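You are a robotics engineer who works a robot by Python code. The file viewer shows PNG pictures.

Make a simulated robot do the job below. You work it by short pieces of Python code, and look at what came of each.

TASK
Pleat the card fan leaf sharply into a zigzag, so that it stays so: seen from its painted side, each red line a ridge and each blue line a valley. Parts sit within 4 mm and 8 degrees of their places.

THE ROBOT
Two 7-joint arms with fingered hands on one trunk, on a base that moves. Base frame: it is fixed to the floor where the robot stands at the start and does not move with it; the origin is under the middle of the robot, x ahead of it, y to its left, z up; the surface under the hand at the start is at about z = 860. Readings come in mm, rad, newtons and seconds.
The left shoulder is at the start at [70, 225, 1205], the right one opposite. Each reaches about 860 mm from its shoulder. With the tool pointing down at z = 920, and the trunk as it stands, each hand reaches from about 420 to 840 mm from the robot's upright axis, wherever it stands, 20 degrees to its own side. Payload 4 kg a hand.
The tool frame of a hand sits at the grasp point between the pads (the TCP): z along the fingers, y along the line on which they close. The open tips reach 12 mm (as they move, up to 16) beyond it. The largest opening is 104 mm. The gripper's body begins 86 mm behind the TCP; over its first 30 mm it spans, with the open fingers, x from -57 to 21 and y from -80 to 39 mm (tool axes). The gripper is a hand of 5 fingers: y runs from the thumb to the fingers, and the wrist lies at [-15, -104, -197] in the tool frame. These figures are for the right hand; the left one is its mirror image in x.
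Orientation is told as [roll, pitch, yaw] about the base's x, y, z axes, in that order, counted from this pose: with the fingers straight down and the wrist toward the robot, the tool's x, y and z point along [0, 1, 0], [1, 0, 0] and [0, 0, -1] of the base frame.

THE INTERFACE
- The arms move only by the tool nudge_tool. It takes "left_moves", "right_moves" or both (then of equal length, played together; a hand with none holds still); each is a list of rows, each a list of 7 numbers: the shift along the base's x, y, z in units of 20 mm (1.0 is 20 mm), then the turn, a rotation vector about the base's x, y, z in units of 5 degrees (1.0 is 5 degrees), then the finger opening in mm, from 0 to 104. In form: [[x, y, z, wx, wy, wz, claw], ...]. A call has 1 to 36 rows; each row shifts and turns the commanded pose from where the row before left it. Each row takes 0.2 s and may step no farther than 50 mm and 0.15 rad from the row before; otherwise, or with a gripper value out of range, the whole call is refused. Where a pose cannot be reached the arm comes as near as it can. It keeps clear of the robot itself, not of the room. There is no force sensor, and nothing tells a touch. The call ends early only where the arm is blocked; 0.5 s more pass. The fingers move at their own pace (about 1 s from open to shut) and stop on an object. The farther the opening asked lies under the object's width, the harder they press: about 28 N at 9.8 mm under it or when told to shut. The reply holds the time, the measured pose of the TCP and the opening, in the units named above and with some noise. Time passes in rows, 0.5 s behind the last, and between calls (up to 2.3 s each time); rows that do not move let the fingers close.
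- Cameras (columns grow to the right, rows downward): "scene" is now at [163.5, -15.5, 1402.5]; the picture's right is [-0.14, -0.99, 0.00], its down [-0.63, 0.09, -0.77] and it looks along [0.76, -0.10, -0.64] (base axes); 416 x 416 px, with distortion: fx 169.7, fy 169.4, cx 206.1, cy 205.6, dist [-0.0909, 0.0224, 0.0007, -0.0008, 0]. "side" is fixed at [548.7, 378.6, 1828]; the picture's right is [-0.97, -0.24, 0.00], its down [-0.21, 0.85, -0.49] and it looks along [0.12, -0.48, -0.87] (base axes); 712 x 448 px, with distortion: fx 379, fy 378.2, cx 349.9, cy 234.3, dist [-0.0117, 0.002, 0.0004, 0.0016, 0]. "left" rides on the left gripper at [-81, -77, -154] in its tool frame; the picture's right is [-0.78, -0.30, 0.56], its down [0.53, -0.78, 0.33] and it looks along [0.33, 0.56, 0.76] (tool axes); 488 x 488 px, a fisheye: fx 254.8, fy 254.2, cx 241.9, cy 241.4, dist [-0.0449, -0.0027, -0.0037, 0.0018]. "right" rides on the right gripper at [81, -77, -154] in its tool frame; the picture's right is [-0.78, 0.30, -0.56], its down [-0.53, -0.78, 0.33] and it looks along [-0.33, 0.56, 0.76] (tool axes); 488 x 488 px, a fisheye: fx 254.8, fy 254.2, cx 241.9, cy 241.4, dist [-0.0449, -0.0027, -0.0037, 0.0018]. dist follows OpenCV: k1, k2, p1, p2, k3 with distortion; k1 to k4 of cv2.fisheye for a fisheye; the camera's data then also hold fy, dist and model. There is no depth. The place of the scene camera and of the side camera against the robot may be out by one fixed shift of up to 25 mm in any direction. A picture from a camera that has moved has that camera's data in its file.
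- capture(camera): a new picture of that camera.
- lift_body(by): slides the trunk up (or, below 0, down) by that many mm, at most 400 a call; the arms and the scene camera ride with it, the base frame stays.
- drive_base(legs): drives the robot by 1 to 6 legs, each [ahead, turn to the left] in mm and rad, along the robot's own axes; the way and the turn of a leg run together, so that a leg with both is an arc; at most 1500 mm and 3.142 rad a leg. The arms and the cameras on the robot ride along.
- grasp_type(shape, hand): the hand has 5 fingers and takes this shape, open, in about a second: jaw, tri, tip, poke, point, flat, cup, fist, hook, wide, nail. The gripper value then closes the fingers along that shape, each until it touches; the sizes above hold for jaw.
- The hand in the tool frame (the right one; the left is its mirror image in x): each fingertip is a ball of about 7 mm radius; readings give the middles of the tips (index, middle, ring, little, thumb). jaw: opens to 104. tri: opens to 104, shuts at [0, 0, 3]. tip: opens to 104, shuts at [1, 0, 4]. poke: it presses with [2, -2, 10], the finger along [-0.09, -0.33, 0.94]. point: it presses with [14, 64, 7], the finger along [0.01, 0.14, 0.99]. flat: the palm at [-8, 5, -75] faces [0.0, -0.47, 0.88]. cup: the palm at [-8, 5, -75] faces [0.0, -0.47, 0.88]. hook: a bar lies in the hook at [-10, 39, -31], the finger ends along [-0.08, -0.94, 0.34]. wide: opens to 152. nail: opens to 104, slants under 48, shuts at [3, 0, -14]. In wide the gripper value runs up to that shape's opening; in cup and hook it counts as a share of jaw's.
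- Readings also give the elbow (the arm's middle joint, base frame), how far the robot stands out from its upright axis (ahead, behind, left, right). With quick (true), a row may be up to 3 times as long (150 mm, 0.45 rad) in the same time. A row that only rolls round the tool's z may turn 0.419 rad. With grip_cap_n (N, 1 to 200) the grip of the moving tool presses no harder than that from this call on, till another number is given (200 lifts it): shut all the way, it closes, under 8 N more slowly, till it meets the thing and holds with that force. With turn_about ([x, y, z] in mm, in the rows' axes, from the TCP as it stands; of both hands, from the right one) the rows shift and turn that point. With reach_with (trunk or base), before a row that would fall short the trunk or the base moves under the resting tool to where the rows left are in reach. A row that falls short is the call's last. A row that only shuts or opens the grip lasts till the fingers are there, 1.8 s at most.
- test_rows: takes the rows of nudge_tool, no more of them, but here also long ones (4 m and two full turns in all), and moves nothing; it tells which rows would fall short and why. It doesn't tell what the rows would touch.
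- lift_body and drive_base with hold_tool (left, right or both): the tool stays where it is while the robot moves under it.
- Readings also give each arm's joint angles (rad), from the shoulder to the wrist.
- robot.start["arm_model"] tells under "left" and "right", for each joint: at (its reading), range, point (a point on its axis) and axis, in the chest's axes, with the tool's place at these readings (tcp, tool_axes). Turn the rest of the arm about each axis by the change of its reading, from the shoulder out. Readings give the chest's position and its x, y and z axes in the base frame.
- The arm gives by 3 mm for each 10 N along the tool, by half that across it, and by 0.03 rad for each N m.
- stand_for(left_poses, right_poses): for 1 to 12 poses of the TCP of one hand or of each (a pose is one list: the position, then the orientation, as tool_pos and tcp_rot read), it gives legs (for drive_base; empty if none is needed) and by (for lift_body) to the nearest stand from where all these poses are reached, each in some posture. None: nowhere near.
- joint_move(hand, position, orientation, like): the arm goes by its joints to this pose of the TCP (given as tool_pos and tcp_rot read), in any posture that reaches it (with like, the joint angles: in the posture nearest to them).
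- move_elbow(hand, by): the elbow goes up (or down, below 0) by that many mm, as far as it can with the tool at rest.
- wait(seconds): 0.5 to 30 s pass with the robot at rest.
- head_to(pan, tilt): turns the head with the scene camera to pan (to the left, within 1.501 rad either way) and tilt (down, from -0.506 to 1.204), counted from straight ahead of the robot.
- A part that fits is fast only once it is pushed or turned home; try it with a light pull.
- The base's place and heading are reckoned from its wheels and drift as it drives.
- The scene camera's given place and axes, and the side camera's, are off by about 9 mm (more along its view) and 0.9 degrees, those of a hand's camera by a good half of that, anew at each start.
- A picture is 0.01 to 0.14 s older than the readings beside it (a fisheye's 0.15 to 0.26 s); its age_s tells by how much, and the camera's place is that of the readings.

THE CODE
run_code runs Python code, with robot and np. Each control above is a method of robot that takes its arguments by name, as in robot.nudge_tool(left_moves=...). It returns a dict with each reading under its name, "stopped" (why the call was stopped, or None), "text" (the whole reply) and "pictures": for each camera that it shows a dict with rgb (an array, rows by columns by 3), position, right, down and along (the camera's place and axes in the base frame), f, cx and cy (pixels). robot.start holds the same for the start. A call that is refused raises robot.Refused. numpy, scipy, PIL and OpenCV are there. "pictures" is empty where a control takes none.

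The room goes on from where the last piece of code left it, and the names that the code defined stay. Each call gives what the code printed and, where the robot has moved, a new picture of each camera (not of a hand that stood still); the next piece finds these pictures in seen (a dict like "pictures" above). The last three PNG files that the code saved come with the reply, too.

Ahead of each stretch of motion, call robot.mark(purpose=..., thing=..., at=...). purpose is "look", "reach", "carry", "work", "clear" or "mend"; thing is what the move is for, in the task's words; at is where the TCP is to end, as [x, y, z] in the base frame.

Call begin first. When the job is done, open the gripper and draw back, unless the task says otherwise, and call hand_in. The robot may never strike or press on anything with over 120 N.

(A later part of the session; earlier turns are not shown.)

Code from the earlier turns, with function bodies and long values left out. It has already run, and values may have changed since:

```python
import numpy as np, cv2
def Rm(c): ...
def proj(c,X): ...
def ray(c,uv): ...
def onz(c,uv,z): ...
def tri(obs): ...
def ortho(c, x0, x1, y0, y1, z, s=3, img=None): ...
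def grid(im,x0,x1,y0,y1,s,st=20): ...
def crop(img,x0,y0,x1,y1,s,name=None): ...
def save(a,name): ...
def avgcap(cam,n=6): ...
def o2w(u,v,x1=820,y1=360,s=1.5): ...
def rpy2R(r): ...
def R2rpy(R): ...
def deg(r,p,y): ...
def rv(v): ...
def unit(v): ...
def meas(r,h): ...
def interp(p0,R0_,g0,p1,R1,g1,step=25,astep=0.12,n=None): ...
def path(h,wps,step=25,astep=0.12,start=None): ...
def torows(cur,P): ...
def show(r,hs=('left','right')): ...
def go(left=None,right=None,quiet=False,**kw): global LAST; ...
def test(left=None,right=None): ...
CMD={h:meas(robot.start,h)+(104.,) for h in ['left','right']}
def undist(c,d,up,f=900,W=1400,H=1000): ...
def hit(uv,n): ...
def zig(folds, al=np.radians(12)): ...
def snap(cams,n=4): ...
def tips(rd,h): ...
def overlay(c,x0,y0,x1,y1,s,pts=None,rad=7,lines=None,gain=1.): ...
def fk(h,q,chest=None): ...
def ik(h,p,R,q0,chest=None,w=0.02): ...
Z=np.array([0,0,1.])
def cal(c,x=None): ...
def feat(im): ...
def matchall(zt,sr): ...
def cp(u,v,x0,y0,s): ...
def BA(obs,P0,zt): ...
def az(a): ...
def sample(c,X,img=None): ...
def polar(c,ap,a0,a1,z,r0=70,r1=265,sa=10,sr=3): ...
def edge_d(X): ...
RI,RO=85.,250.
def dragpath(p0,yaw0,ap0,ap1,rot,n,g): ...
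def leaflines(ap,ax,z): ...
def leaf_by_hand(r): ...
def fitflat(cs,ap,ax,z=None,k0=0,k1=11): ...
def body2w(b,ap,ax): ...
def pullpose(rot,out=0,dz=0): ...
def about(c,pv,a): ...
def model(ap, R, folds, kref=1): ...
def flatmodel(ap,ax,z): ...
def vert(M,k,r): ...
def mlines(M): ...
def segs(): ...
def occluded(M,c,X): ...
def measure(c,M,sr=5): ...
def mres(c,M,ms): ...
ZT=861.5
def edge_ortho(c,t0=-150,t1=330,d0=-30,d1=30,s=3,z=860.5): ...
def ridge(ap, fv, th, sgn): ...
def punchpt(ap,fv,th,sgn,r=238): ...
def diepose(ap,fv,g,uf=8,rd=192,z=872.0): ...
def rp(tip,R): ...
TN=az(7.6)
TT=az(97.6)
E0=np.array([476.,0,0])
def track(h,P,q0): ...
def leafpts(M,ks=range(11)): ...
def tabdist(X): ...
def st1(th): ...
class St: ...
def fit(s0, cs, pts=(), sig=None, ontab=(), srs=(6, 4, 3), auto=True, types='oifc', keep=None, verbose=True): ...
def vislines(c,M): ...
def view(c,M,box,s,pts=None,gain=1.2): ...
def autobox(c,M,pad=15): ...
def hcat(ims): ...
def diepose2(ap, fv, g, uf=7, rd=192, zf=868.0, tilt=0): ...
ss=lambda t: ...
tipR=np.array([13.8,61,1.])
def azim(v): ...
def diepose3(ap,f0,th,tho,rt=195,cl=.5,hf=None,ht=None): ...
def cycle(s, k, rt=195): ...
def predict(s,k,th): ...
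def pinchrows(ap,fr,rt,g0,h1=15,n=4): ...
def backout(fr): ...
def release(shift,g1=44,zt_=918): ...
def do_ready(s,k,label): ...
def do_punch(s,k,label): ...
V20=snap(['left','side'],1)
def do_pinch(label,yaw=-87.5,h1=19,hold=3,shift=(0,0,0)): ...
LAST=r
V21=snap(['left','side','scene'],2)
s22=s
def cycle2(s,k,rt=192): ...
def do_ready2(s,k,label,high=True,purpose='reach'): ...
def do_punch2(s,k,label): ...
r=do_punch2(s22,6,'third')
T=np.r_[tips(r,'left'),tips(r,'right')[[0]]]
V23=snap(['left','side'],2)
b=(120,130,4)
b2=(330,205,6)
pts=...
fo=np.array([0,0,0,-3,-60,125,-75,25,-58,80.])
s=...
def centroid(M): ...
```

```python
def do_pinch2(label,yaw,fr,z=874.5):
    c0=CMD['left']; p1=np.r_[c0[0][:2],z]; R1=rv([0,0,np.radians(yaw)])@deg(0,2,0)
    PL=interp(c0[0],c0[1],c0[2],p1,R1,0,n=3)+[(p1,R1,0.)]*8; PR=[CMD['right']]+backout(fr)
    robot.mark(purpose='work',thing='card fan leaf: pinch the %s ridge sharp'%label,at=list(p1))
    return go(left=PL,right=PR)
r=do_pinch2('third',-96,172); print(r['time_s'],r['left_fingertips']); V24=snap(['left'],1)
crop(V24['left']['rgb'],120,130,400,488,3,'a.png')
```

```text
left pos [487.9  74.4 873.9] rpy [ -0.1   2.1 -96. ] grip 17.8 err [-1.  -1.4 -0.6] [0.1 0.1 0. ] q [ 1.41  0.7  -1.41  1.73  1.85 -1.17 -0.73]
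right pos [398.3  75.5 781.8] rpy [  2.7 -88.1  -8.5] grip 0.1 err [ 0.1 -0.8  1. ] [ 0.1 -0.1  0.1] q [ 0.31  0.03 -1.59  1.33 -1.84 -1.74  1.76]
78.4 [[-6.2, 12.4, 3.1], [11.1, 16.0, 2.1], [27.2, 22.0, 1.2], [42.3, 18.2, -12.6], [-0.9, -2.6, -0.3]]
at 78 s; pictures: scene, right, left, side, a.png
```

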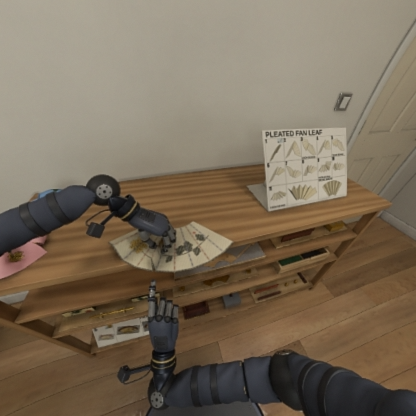

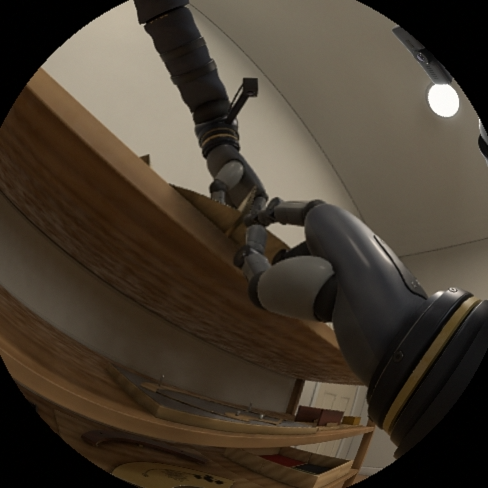

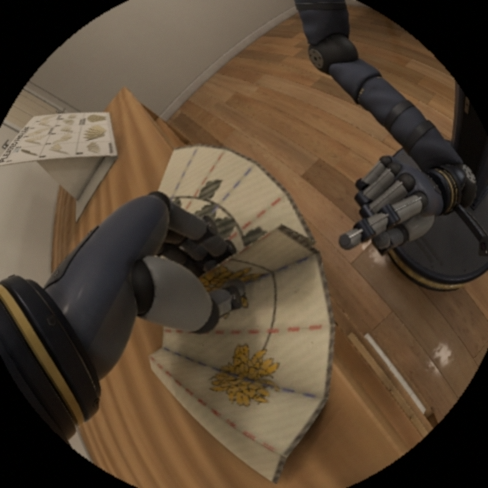

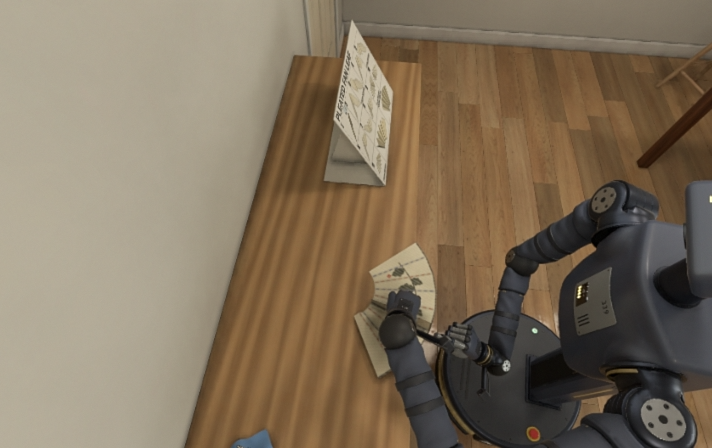

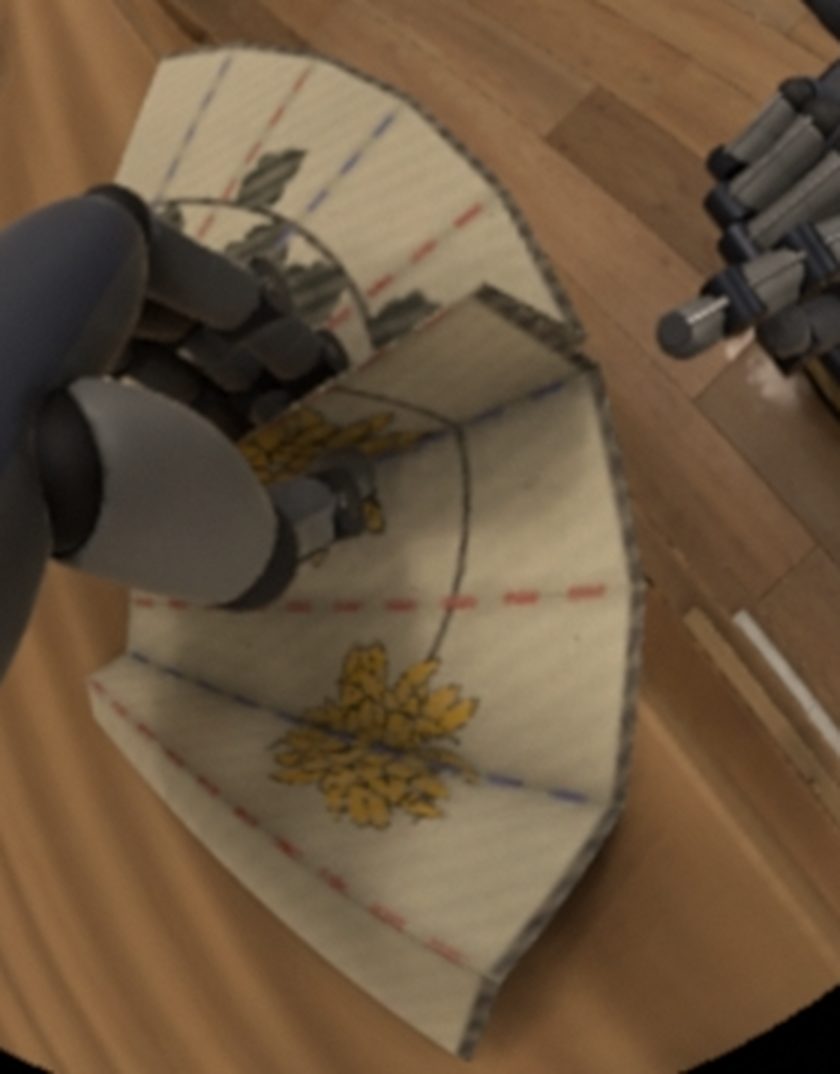

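```python
V24=snap(['left','side'],2)
c0=CMD['left']; apx=np.array([667,28,0.]); fin=azim(c0[0]-apx)%360; print(fin)
Rr_=rv([0,0,np.radians(15)]); AP1=E0+TT*45+TN*217; p1=AP1+Rr_@(c0[0]-apx)+Z*2
PL=path('left',[(p1,Rr_@c0[1],0,6)])
robot.mark(purpose='carry',thing='card fan leaf: next red line to the table edge',at=list(p1))
r=go(left=PL); print(r['time_s'],r['left_fingertips'])
r=robot.wait(seconds=6); print(r['time_s'],r['left_grip_width'],r['left_fingertips']); T=tips(r,'left')
V25=snap(['left','side','scene'],2)
save(hcat([overlay(cal(V25['left']),120,130,400,488,4,T),crop(V25['side']['rgb'],330,205,450,400,6)]),'a.png')
```

```text
164.97269952353503
left pos [499.4  72.6 874.6] rpy [ -0.1   1.9 -80.8] grip 10.7 err [-1.3 -0.8 -1.9] [-0.1  0.1  0.2] q [ 1.45  0.73 -1.46  1.78  1.72 -1.05 -0.42]
80.1 [[-7.3, 13.7, 3.4], [11.6, 12.7, 2.8], [26.5, 15.5, -0.5], [41.1, 16.3, -13.2], [-1.3, -0.7, 0.6]]
86.2 7.9 [[-4.1, 11.7, 2.7], [10.4, 12.2, 2.1], [27.0, 13.5, -1.4], [43.1, 11.9, -12.0], [1.5, -1.0, 1.0]]
at 86 s; pictures: scene, left, side, a.png
```

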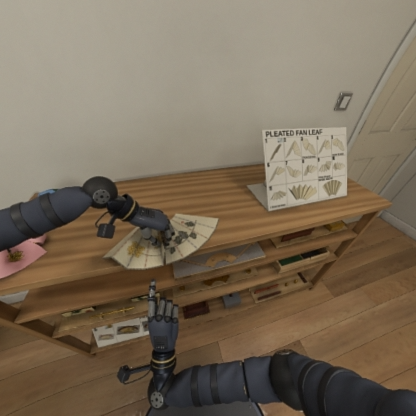

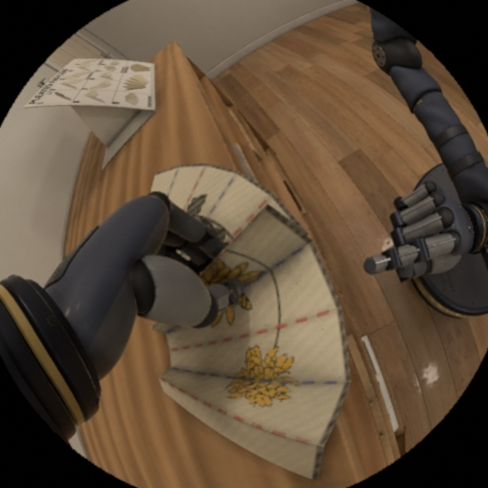

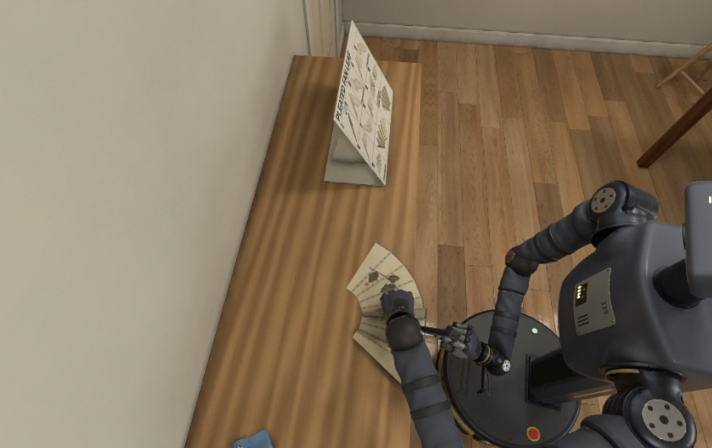

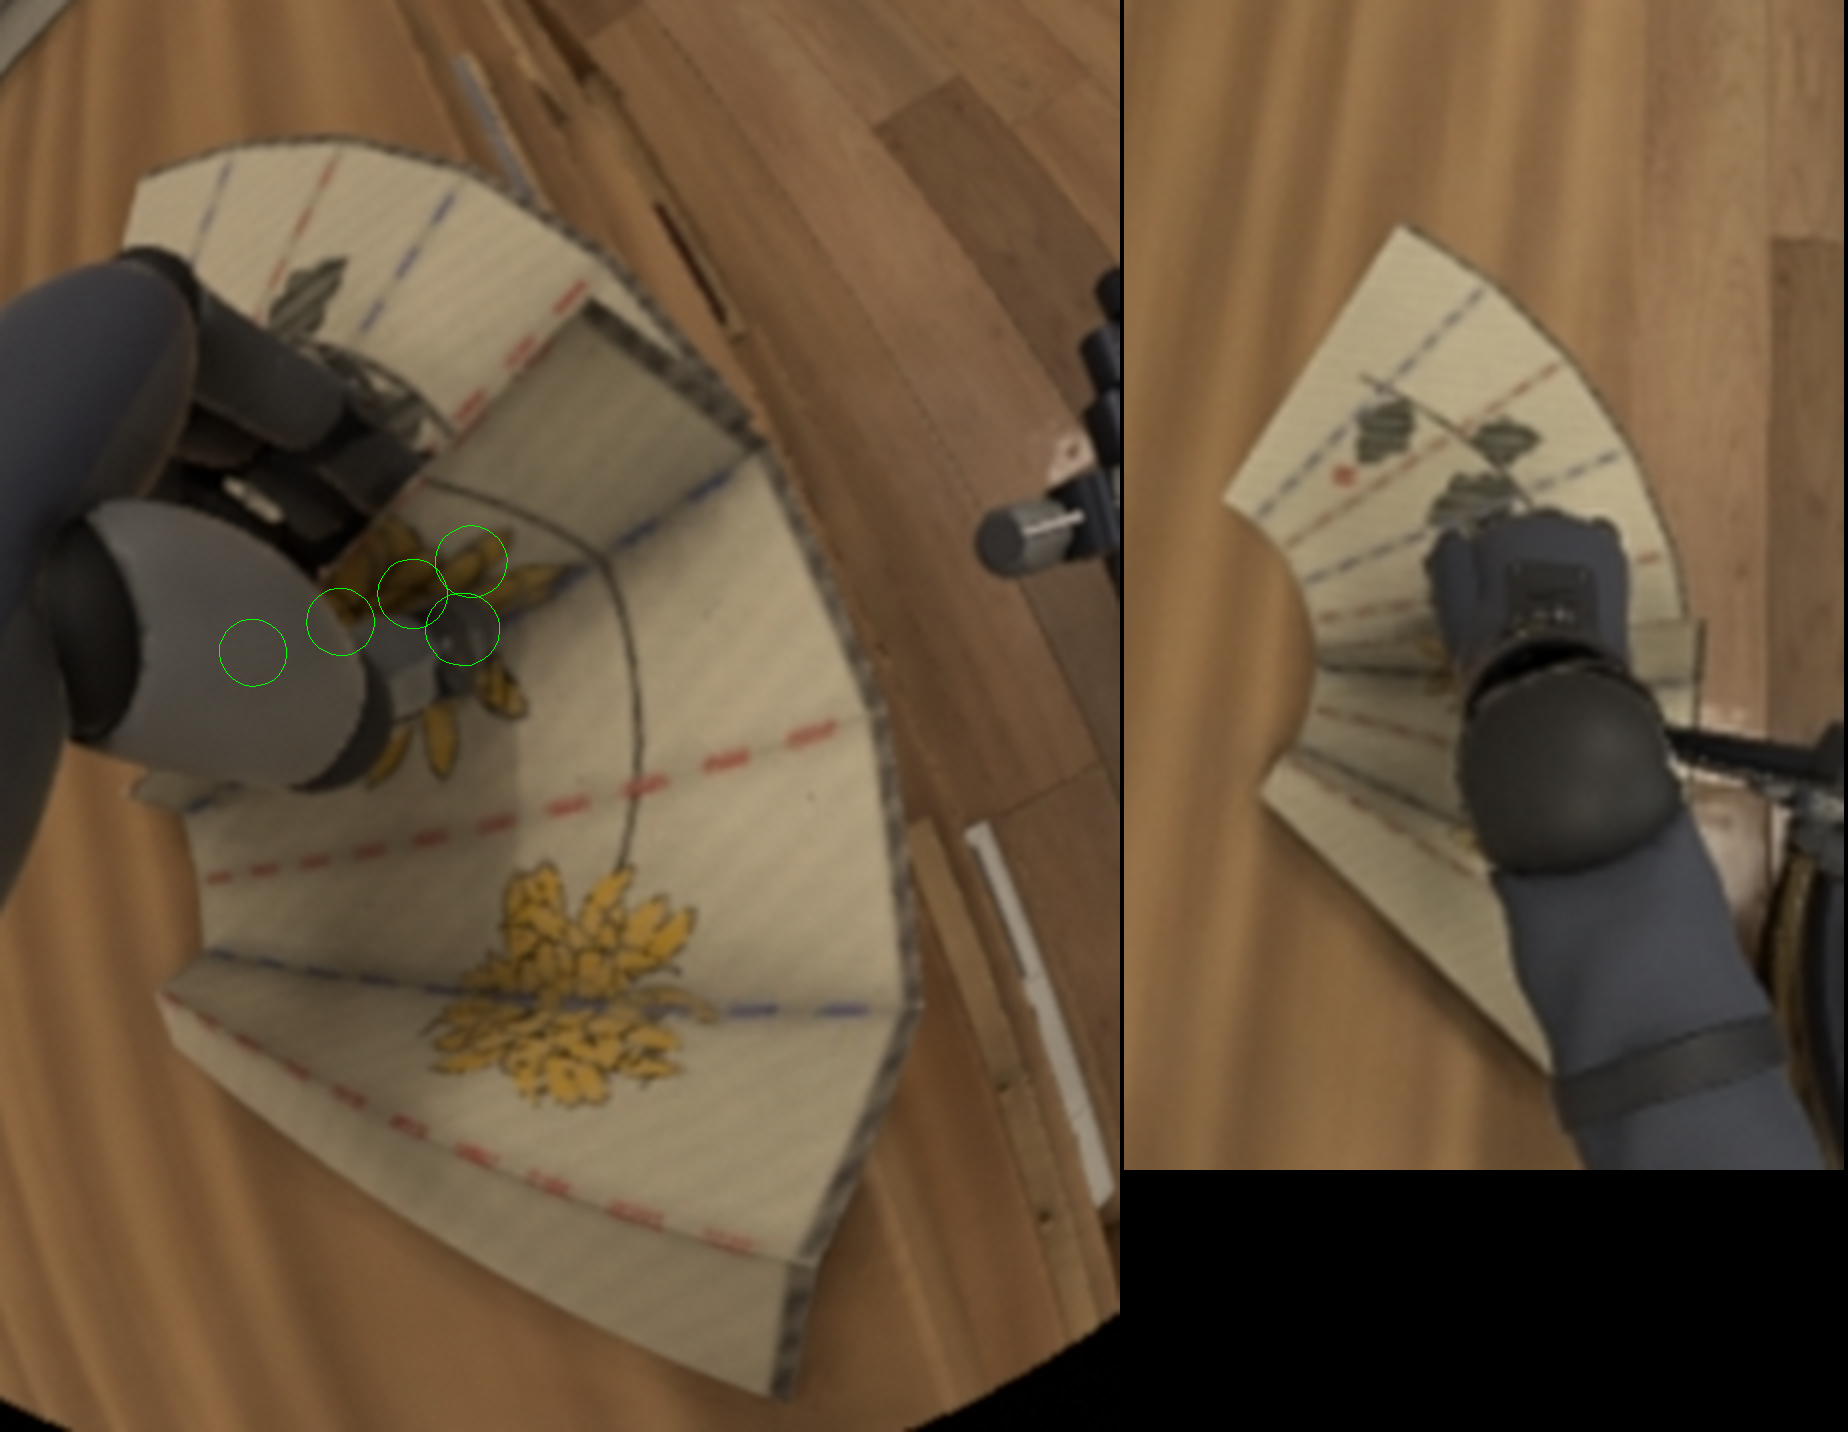

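```python
b=(120,130,4); b2=(330,205,6)
pts=[(0,11,RO,cp(790,1402,*b)),(0,10,RO,cp(815,1265,*b)),(0,9,RO,cp(921,1009,*b)),(0,8,RO,cp(883,711,*b)),(0,7,RO,cp(768,444,*b)),(0,6,RO,cp(592,297,*b)),(0,3,RO,cp(473,171,*b)),(0,0,RO,cp(140,178,*b)),(0,10,RI,cp(157,990,*b)),(0,9,RI,cp(203,953,*b)),(0,8,RI,cp(199,881,*b)),(0,7,RI,cp(183,814,*b)),(0,6,RI,cp(130,795,*b)),(0,11,RI,cp(173,1042,*b)),(1,0,RO,cp(1402-1124,223,*b2)),(1,0,RI,cp(1223-1124,499,*b2)),(1,6,RO,cp(1705-1124,619,*b2))]
fo=np.array([0,0,0,-8,-85,170,-85,-5,-50,80.])
s=fit(St([690,70,ZT],rv([0,0,np.radians(-110)]),fo),[V25['left'],V25['side']],pts,sig=[20,20,3,2,2,10]+[2]*3+[10]+[25]*6,ontab=(0,),keep=lambda i,m:m[0][0]<4 or m[5]=='f',srs=(4,3)); s25=s
CMD['left']=(CMD['left'][0],CMD['left'][1],0.)
def release(g1=44,zt_=918):
    c0=CMD['left']; y=c0[1][:,1].copy(); y[2]=0; p=c0[0]; P=[]
    for g,dz in [(12,1),(22,3),(32,6),(g1,12)]: P.append((p-y*g/2*.8+Z*dz,c0[1],g))
    q=P[-1][0].copy(); q[2]=zt_
    return P+path('left',[(q,None,g1+10,3)],start=P[-1])
PL=release()
robot.mark(purpose='clear',thing='card fan leaf',at=list(PL[-1][0]))
r=go(left=PL); print(r['time_s']); V26=snap(['left','side','scene','right'],2)
save(hcat([crop(V26['left']['rgb'],120,130,400,488,4),crop(V26['side']['rgb'],330,205,450,400,6)]),'a.png')
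```

```text
apex [681.7 107.8 861.8] edge_d 218.2 folds [  0.2   0.7   0.4  -5.4 -89.8 169.6 -74.   -1.2 -54.6  80.1]
 azim [-106.9 -118.9 -130.9 -142.9 -154.9 -166.9 -166.1 -169.   179.   167.   159.8  149.1]
 z_out [-0.2 -0.5 -1.  -2.1 -3.4  0.3 52.2  1.8  0.  -0.6 41.4 17.3]
 z_in [ 0.1 -0.  -0.2 -0.5 -1.   0.3 17.9  0.8  0.2 -0.  14.2  6.1]
 d_out [114.4  69.4  30.8   0.5 -20.3 -30.7 -24.9 -31.4 -29.  -15.8  -0.   23. ]
 sd folds [1.3 1.3 1.8 4.1 3.5 1.2 1.8 3.5 2.2 1. ] rms 0.58 [15, 30]
 pt res [0.9 0.1 0.5 0.3 0.8 0.2 0.6 0.2 0.7 0.6 0.3 0.2 2.  1.1 0.6 0.4 0.2]
left pos [496.9  91.1 916.8] rpy [ -0.1   1.9 -80.8] grip 53.2 err [-1.1  0.3 -1.2] [-0.1  0.1  0.2] q [ 1.5   0.77 -1.4   1.8   1.79 -1.13 -0.43]
88.0
at 88 s; pictures: scene, left, side, a.png
```

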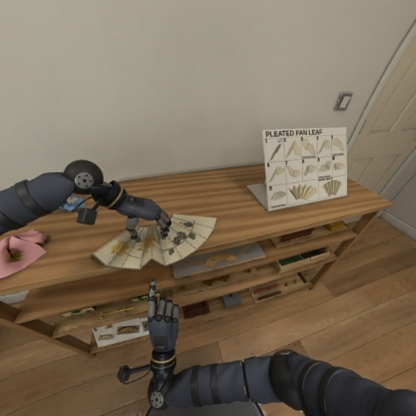

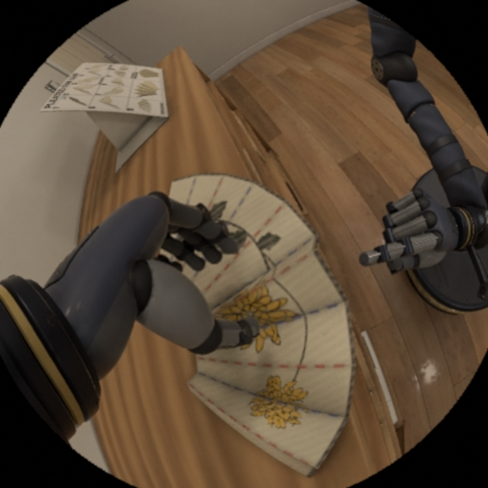

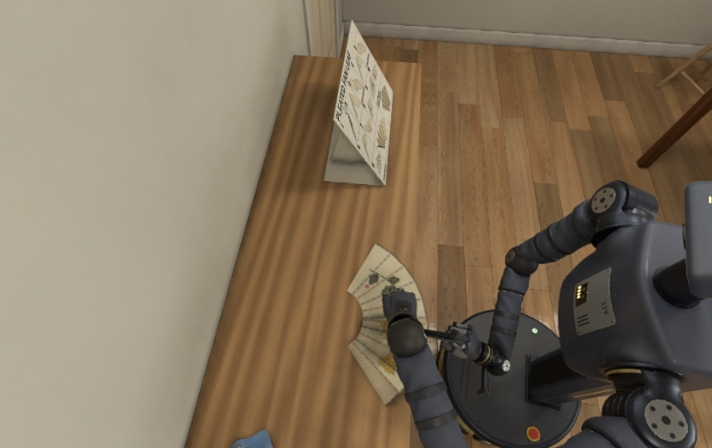

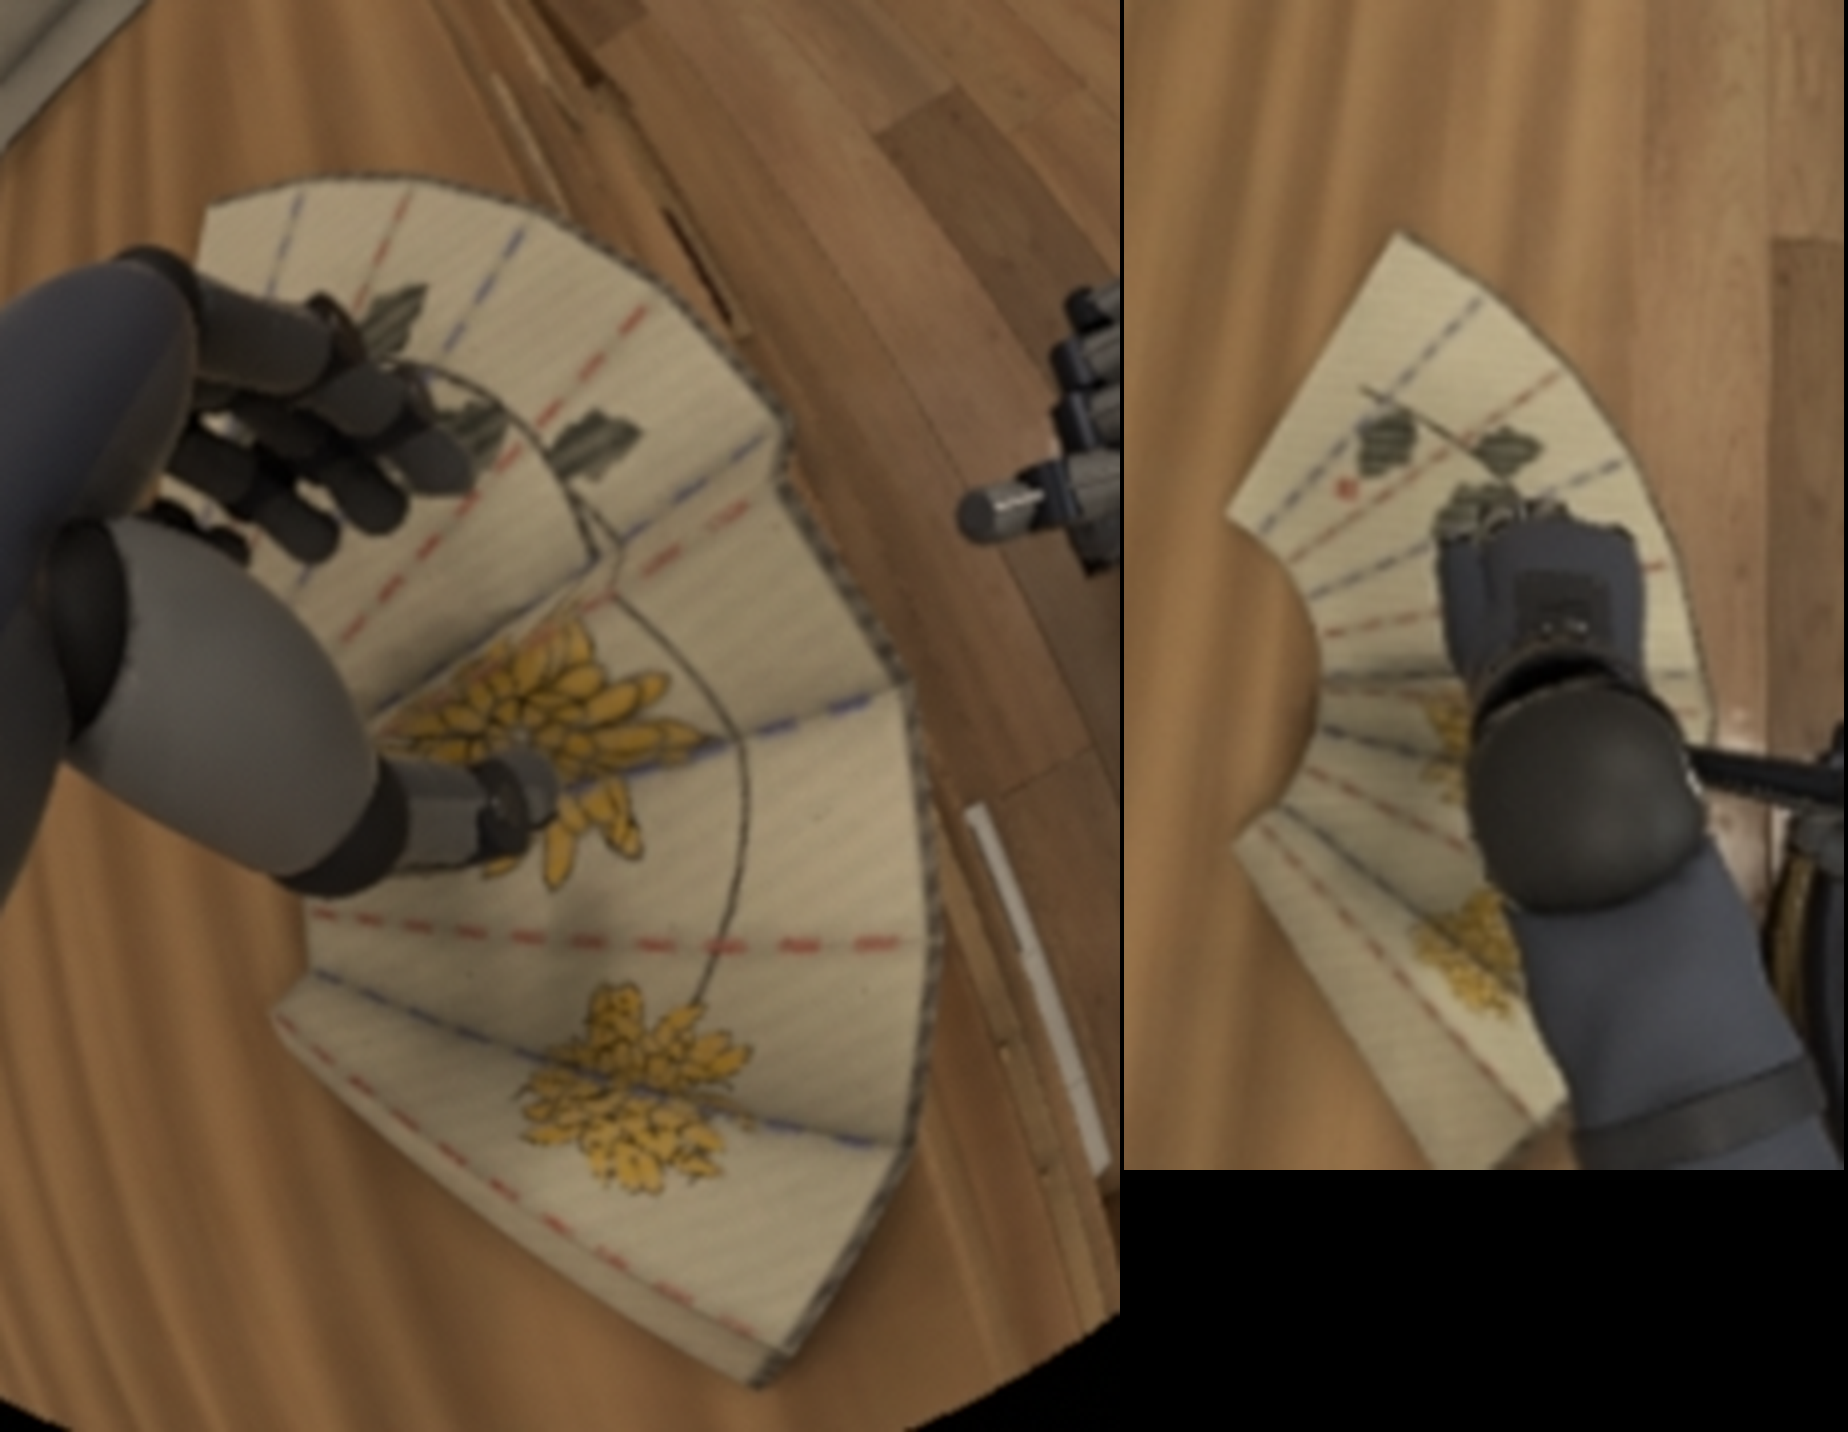

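```python
b=(120,130,4); b2=(330,205,6)
pts=[(0,11,RO,cp(757,1390,*b)),(0,10,RO,cp(800,1351,*b)),(0,9,RO,cp(915,1147,*b)),(0,8,RO,cp(946,941,*b)),(0,7,RO,cp(918,685,*b)),(0,6,RO,cp(786,481,*b)),(0,5,RO,cp(792,420,*b)),(0,4,RO,cp(671,284,*b)),(0,3,RO,cp(539,204,*b)),(0,0,RO,cp(207,206,*b)),(0,10,RI,cp(270,1013,*b)),(0,9,RI,cp(305,968,*b)),(0,8,RI,cp(304,910,*b)),(1,0,RO,cp(1398-1124,229,*b2)),(1,0,RI,cp(1225-1124,514,*b2)),(1,11,RO,np.array([385,405.5]))]
fo=np.array([0,0,0,-2,-45,90,-50,20,-55,80.])
s=fit(St([682,108,ZT],rv([0,0,np.radians(-107)]),fo),[V26['left'],V26['side'],V26['scene']],pts,sig=[20,20,3,2,2,10]+[2]*3+[10]+[25]*6,ontab=(0,),keep=lambda i,m:m[0][0]<8 or m[5]=='f',srs=(4,3)); s26=s
r=robot.wait(seconds=8); V27=snap(['left','side','scene','right'],2)
d=np.abs(V27['left']['rgb'].astype(float)-V26['left']['rgb'])
save(hcat([view(s.C[0],s.M(),(120,130,400,488),3),crop(np.clip(d*5,0,255).astype(np.uint8),120,130,400,488,3)]),'a.png')
```

```text
apex [677.1 115.3 862. ] edge_d 214.6 folds [  0.1  -0.3   0.5  -4.2 -51.3  96.9 -46.9  16.8 -55.2  79. ]
 azim [-105.9 -117.9 -129.9 -141.9 -153.9 -165.8 -172.9  178.4  166.4  154.8  145.7  136.3]
 z_out [ 0.7 -0.2 -1.1 -1.8 -2.7  0.3 42.6  6.8  9.4 -3.4 30.8 -2. ]
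 z_in [ 0.6  0.3 -0.1 -0.3 -0.6  0.4 14.8  2.6  3.5 -0.9 10.8 -0.4]
 d_out [115.1  69.6  30.4  -0.7 -22.4 -33.7 -31.8 -32.1 -18.3   4.6  30.   58.4]
 sd folds [1.3 1.3 1.2 1.6 1.3 0.9 2.3 3.  1.7 1.5] rms 0.56 [38, 42, 44]
 pt res [0.3 0.7 0.1 0.7 1.  1.1 1.3 0.5 0.4 0.6 0.3 1.2 0.6 0.3 0.3 0.8]
at 96 s; pictures: scene, side, a.png
```

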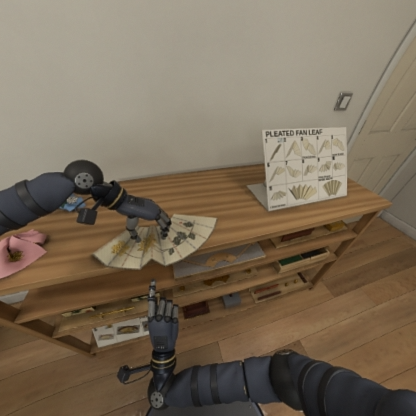

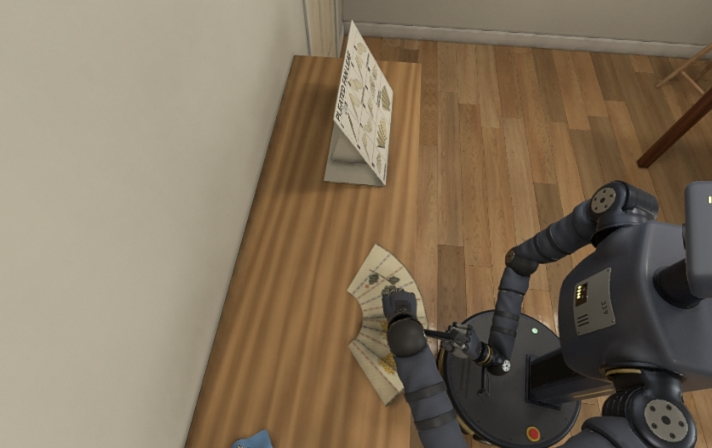

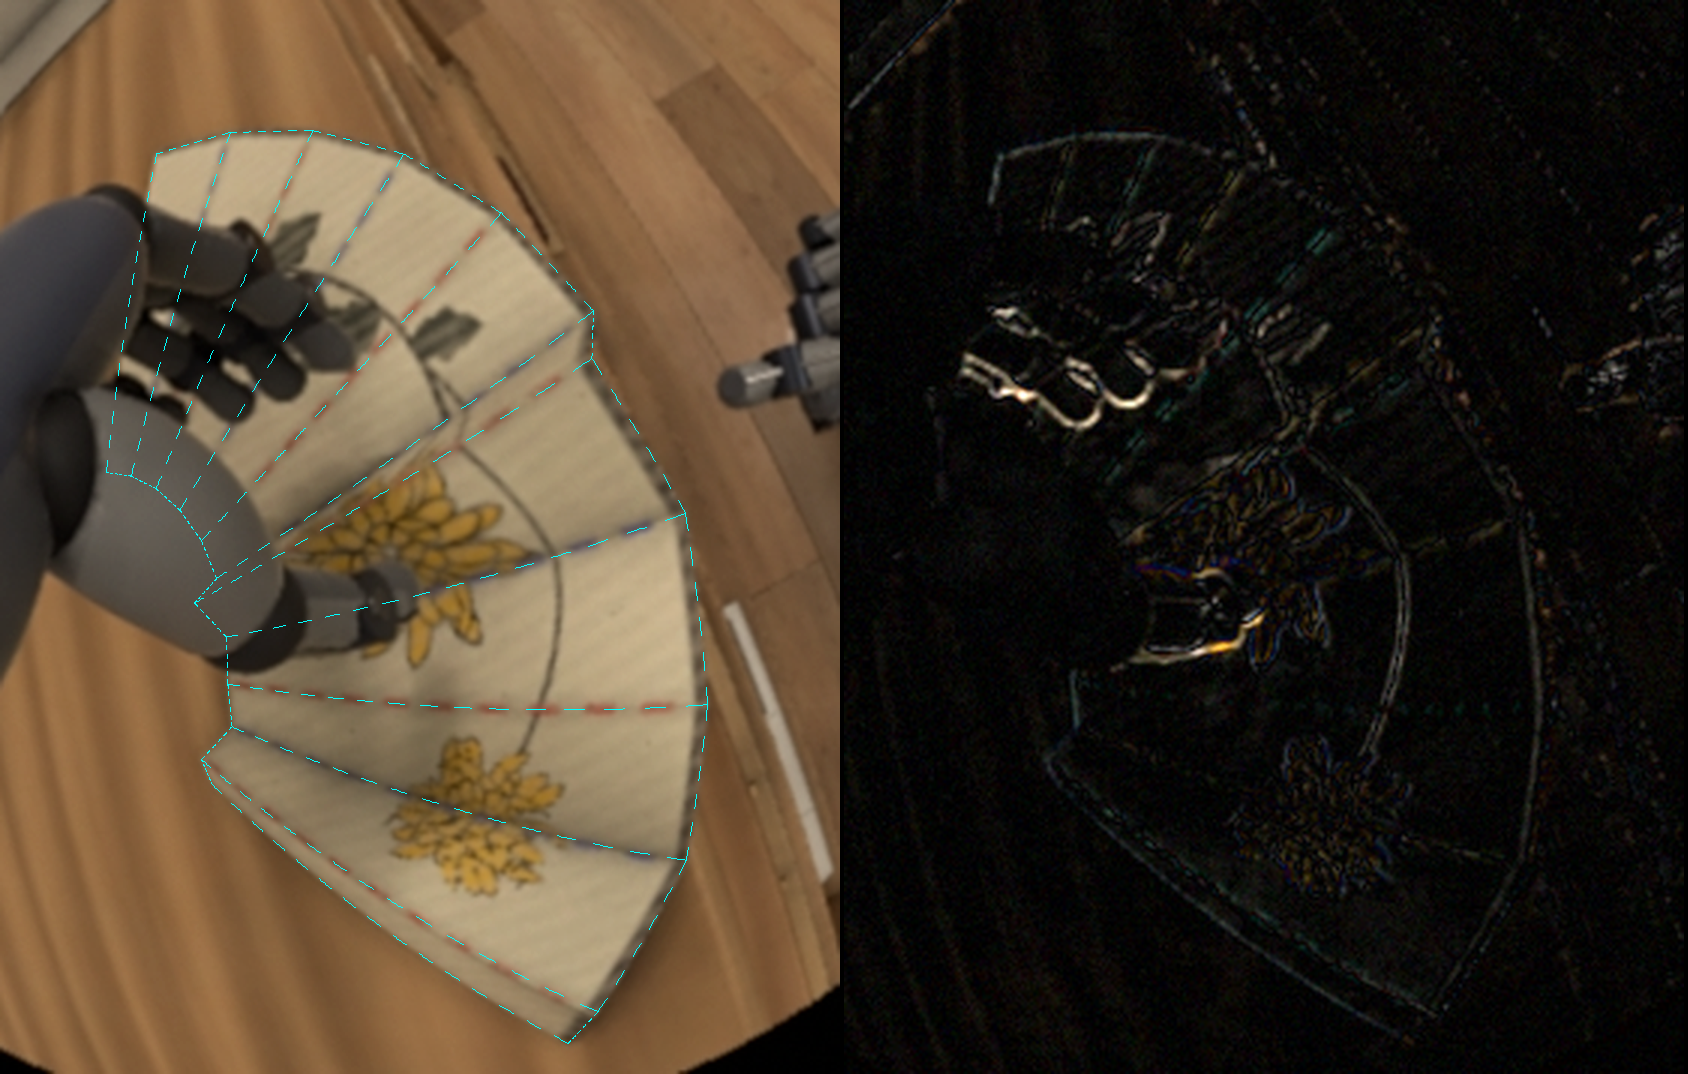

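```python
import os,inspect
names=[k for k,v in globals().items() if callable(v) and not k.startswith('_')]
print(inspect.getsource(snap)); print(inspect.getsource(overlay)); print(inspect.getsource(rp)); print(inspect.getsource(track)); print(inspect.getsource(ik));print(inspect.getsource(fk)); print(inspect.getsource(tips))
V28=snap(['side','scene','left','right'],3)
print(type(V28))
print(LAST['text'])
```

```text
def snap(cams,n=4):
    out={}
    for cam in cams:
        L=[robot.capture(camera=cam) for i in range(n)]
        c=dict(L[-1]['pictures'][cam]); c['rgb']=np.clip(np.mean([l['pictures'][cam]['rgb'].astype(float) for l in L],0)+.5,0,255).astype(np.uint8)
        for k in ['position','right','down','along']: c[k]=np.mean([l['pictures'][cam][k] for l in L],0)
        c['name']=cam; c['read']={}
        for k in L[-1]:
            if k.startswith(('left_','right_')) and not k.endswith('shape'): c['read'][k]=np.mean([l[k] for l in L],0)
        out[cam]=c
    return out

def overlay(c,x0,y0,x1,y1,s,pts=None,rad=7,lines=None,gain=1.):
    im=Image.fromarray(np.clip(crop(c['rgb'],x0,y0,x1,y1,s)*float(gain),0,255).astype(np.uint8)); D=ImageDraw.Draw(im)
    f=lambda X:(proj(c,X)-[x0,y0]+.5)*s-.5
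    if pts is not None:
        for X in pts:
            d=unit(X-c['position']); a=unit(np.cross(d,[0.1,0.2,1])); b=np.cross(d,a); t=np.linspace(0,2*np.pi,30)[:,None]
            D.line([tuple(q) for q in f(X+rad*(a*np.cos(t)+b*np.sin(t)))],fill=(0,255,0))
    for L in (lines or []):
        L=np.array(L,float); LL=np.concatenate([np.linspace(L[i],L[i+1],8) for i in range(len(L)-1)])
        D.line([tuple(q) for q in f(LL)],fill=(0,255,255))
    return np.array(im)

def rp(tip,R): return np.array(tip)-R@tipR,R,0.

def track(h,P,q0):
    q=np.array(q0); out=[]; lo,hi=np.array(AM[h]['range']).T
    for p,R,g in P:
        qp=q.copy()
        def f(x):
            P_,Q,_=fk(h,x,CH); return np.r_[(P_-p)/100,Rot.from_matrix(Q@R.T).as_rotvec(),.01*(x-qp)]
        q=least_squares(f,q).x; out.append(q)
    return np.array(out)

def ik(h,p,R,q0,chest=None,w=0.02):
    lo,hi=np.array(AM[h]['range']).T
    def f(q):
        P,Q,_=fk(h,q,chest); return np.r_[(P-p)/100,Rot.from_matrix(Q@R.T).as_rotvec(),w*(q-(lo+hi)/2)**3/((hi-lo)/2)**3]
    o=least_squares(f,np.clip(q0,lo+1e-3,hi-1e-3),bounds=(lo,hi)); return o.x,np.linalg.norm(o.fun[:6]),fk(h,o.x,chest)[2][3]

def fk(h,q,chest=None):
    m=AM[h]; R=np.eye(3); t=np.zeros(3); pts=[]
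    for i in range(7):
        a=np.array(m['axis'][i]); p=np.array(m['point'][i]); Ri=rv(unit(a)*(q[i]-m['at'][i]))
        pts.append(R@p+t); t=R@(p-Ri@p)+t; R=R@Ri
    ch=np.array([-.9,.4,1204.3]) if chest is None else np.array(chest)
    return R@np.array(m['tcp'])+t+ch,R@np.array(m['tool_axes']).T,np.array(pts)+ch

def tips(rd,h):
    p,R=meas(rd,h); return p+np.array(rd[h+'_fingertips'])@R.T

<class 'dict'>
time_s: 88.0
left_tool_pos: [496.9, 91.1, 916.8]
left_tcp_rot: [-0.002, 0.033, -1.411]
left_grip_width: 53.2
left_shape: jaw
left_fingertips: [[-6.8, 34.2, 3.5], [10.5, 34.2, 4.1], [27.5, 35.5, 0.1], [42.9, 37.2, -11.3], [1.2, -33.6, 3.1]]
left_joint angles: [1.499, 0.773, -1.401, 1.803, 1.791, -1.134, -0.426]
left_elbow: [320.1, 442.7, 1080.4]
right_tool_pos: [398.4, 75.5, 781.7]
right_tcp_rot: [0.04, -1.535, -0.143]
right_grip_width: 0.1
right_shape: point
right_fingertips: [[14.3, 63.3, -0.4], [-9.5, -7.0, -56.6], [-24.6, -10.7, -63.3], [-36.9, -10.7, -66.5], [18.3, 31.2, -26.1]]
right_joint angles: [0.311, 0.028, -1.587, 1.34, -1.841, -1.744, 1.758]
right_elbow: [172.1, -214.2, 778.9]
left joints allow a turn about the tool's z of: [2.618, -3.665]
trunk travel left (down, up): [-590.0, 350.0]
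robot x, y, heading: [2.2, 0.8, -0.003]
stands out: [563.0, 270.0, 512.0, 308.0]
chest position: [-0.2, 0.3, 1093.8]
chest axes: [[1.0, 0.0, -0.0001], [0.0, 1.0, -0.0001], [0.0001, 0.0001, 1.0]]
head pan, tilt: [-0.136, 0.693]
at 96 s; pictures: none, as the robot has not moved
```

```python
M=s26.M()
ims=[]
for n in ['side','scene','left']:
    c=cal(V28[n]); b=autobox(c,M,40); sc=700/max(b[2]-b[0],b[3]-b[1])
    ims.append(crop(c['rgb'],*b,sc))
save(hcat(ims),'a.png'); save(hcat([V28[n]['rgb'] for n in ['side','scene','right']]),'b.png')
s26.info()
import time
```

```text
apex [677.1 115.3 862. ] edge_d 214.6 folds [  0.1  -0.3   0.5  -4.2 -51.3  96.9 -46.9  16.8 -55.2  79. ]
 azim [-105.9 -117.9 -129.9 -141.9 -153.9 -165.8 -172.9  178.4  166.4  154.8  145.7  136.3]
 z_out [ 0.7 -0.2 -1.1 -1.8 -2.7  0.3 42.6  6.8  9.4 -3.4 30.8 -2. ]
 z_in [ 0.6  0.3 -0.1 -0.3 -0.6  0.4 14.8  2.6  3.5 -0.9 10.8 -0.4]
 d_out [115.1  69.6  30.4  -0.7 -22.4 -33.7 -31.8 -32.1 -18.3   4.6  30.   58.4]
at 96 s; pictures: a.png, b.png
```

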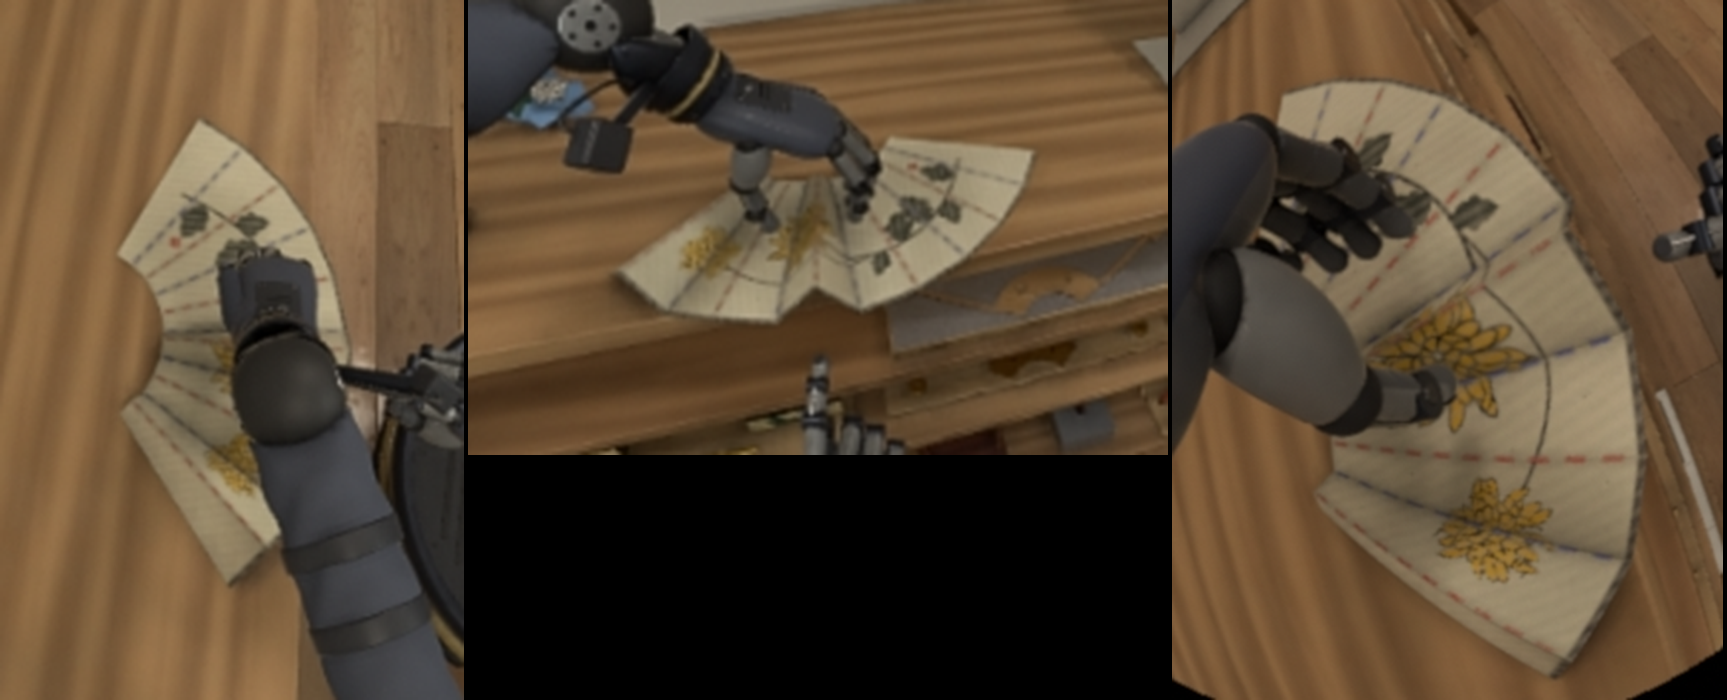

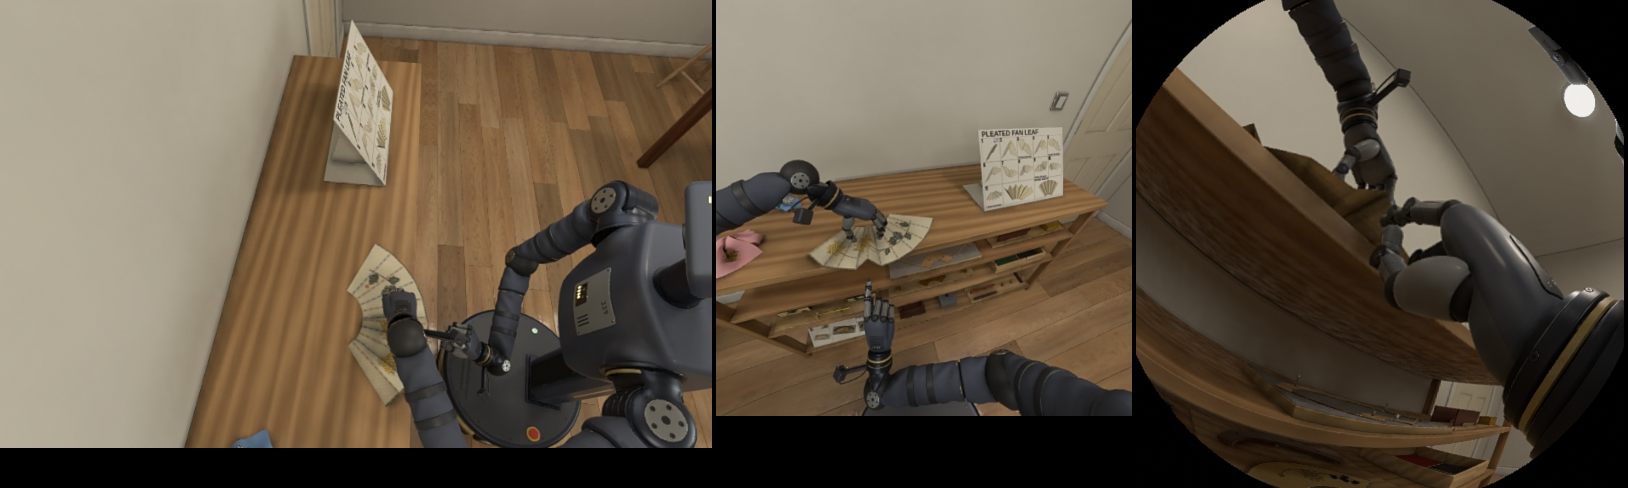

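```python
def cycle3(s,k,rt=192,thmax=68,ht=12,dclr=12.5):
    M=s.M(); ap=np.r_[s.ap[:2],0]; f0=azim(M[1][k+1])%360; tho=np.degrees(np.arccos(abs(M[2][k+1][2]))); th0=max(0,s.fo[k-1]/2)
    RPk=rv([0,0,np.radians(f0+180+6)])@deg(0,-88,0); off=np.array([.8,1.5,0])
    ths=[th0]+[t for t in [10,20,28,35,41,47,52,57,61,65,68] if th0+6<t<=thmax]
    L=[diepose3(ap,f0,th,min(tho,30),rt,ht=ht) for th in ths]
    for i in range(1,len(L)):
        if L[i-1][2]-L[i][2]<3: L[i]=L[i-1]
    Rr=[]
    for th in ths:
        for r_ in np.arange(236,245,.5):
            t=punchpt(ap,f0,th,1,r_)
            if np.hypot(min(edge_d(t),0),max(0,t[2]-ZT))>=dclr: break
        Rr.append(rp(t+off,RPk))
    print('f0',round(f0,1),'tho',round(tho,1),'g',np.round([x[2] for x in L],1),'\n tip d',np.round([edge_d(x[0]+RPk@tipR-off) for x in Rr],1),'\n tip z',np.round([(x[0]+RPk@tipR)[2]-ZT for x in Rr],1),'\n r',np.round([np.linalg.norm((x[0]+RPk@tipR-off-ap)[:2]) for x in Rr],1))
    return L,Rr
cycle2=cycle3
L,Rr=cycle3(s26,4)
for p,R,g in L: print(np.round(p,1),np.round(np.degrees(R2rpy(R)),1),round(g,1))
print(np.round(CMD['left'][0],1),CMD['left'][2],np.round(CMD['right'][0]+CMD['right'][1]@tipR,1),np.round(Rr[0][0]+Rr[0][1]@tipR,1))
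# look at the hand's profile for later planning
c=cal(V28['scene']); save(overlay(c,60,150,200,260,8,tips(V28['scene']['read'],'left'),gain=1.5),'a.png')
c=cal(V28['right']); save(overlay(c,150,60,330,260,5,tips(V28['right']['read'],'left'),gain=1.5),'b.png')
```

```text
code39:7: RuntimeWarning: invalid value encountered in scalar divide
  if ht is not None: h=min(h,ht); u=(h*np.cos(t)-7-cl)/np.sin(t)
f0 194.2 tho 54.6 g [0 0 0 0 0 0 0 0 0 0 0 0] 
 tip d [-12.9 -12.8 -10.  -10.6 -11.2 -11.8 -12.5 -13.2 -14.  -14.7 -15.6 -16.3] 
 tip z [-7.5  1.   8.8 14.6 19.1 22.4 25.1 26.8 27.8 28.  27.4 26.2] 
 r [240.  239.6 236.  235.7 235.4 235.1 234.9 234.8 234.7 234.8 235.1 235.4]
numpy/linalg/_linalg.py:2431: RuntimeWarning: invalid value encountered in det
  r = _umath_linalg.det(a, signature=signature)
Traceback (most recent call last):
  File "code66", line 18, in <module>
    for p,R,g in L: print(np.round(p,1),np.round(np.degrees(R2rpy(R)),1),round(g,1))
                                                            ~~~~~^^^
numpy.linalg.LinAlgError: SVD did not converge
at 96 s; pictures: none, as the robot has not moved
```

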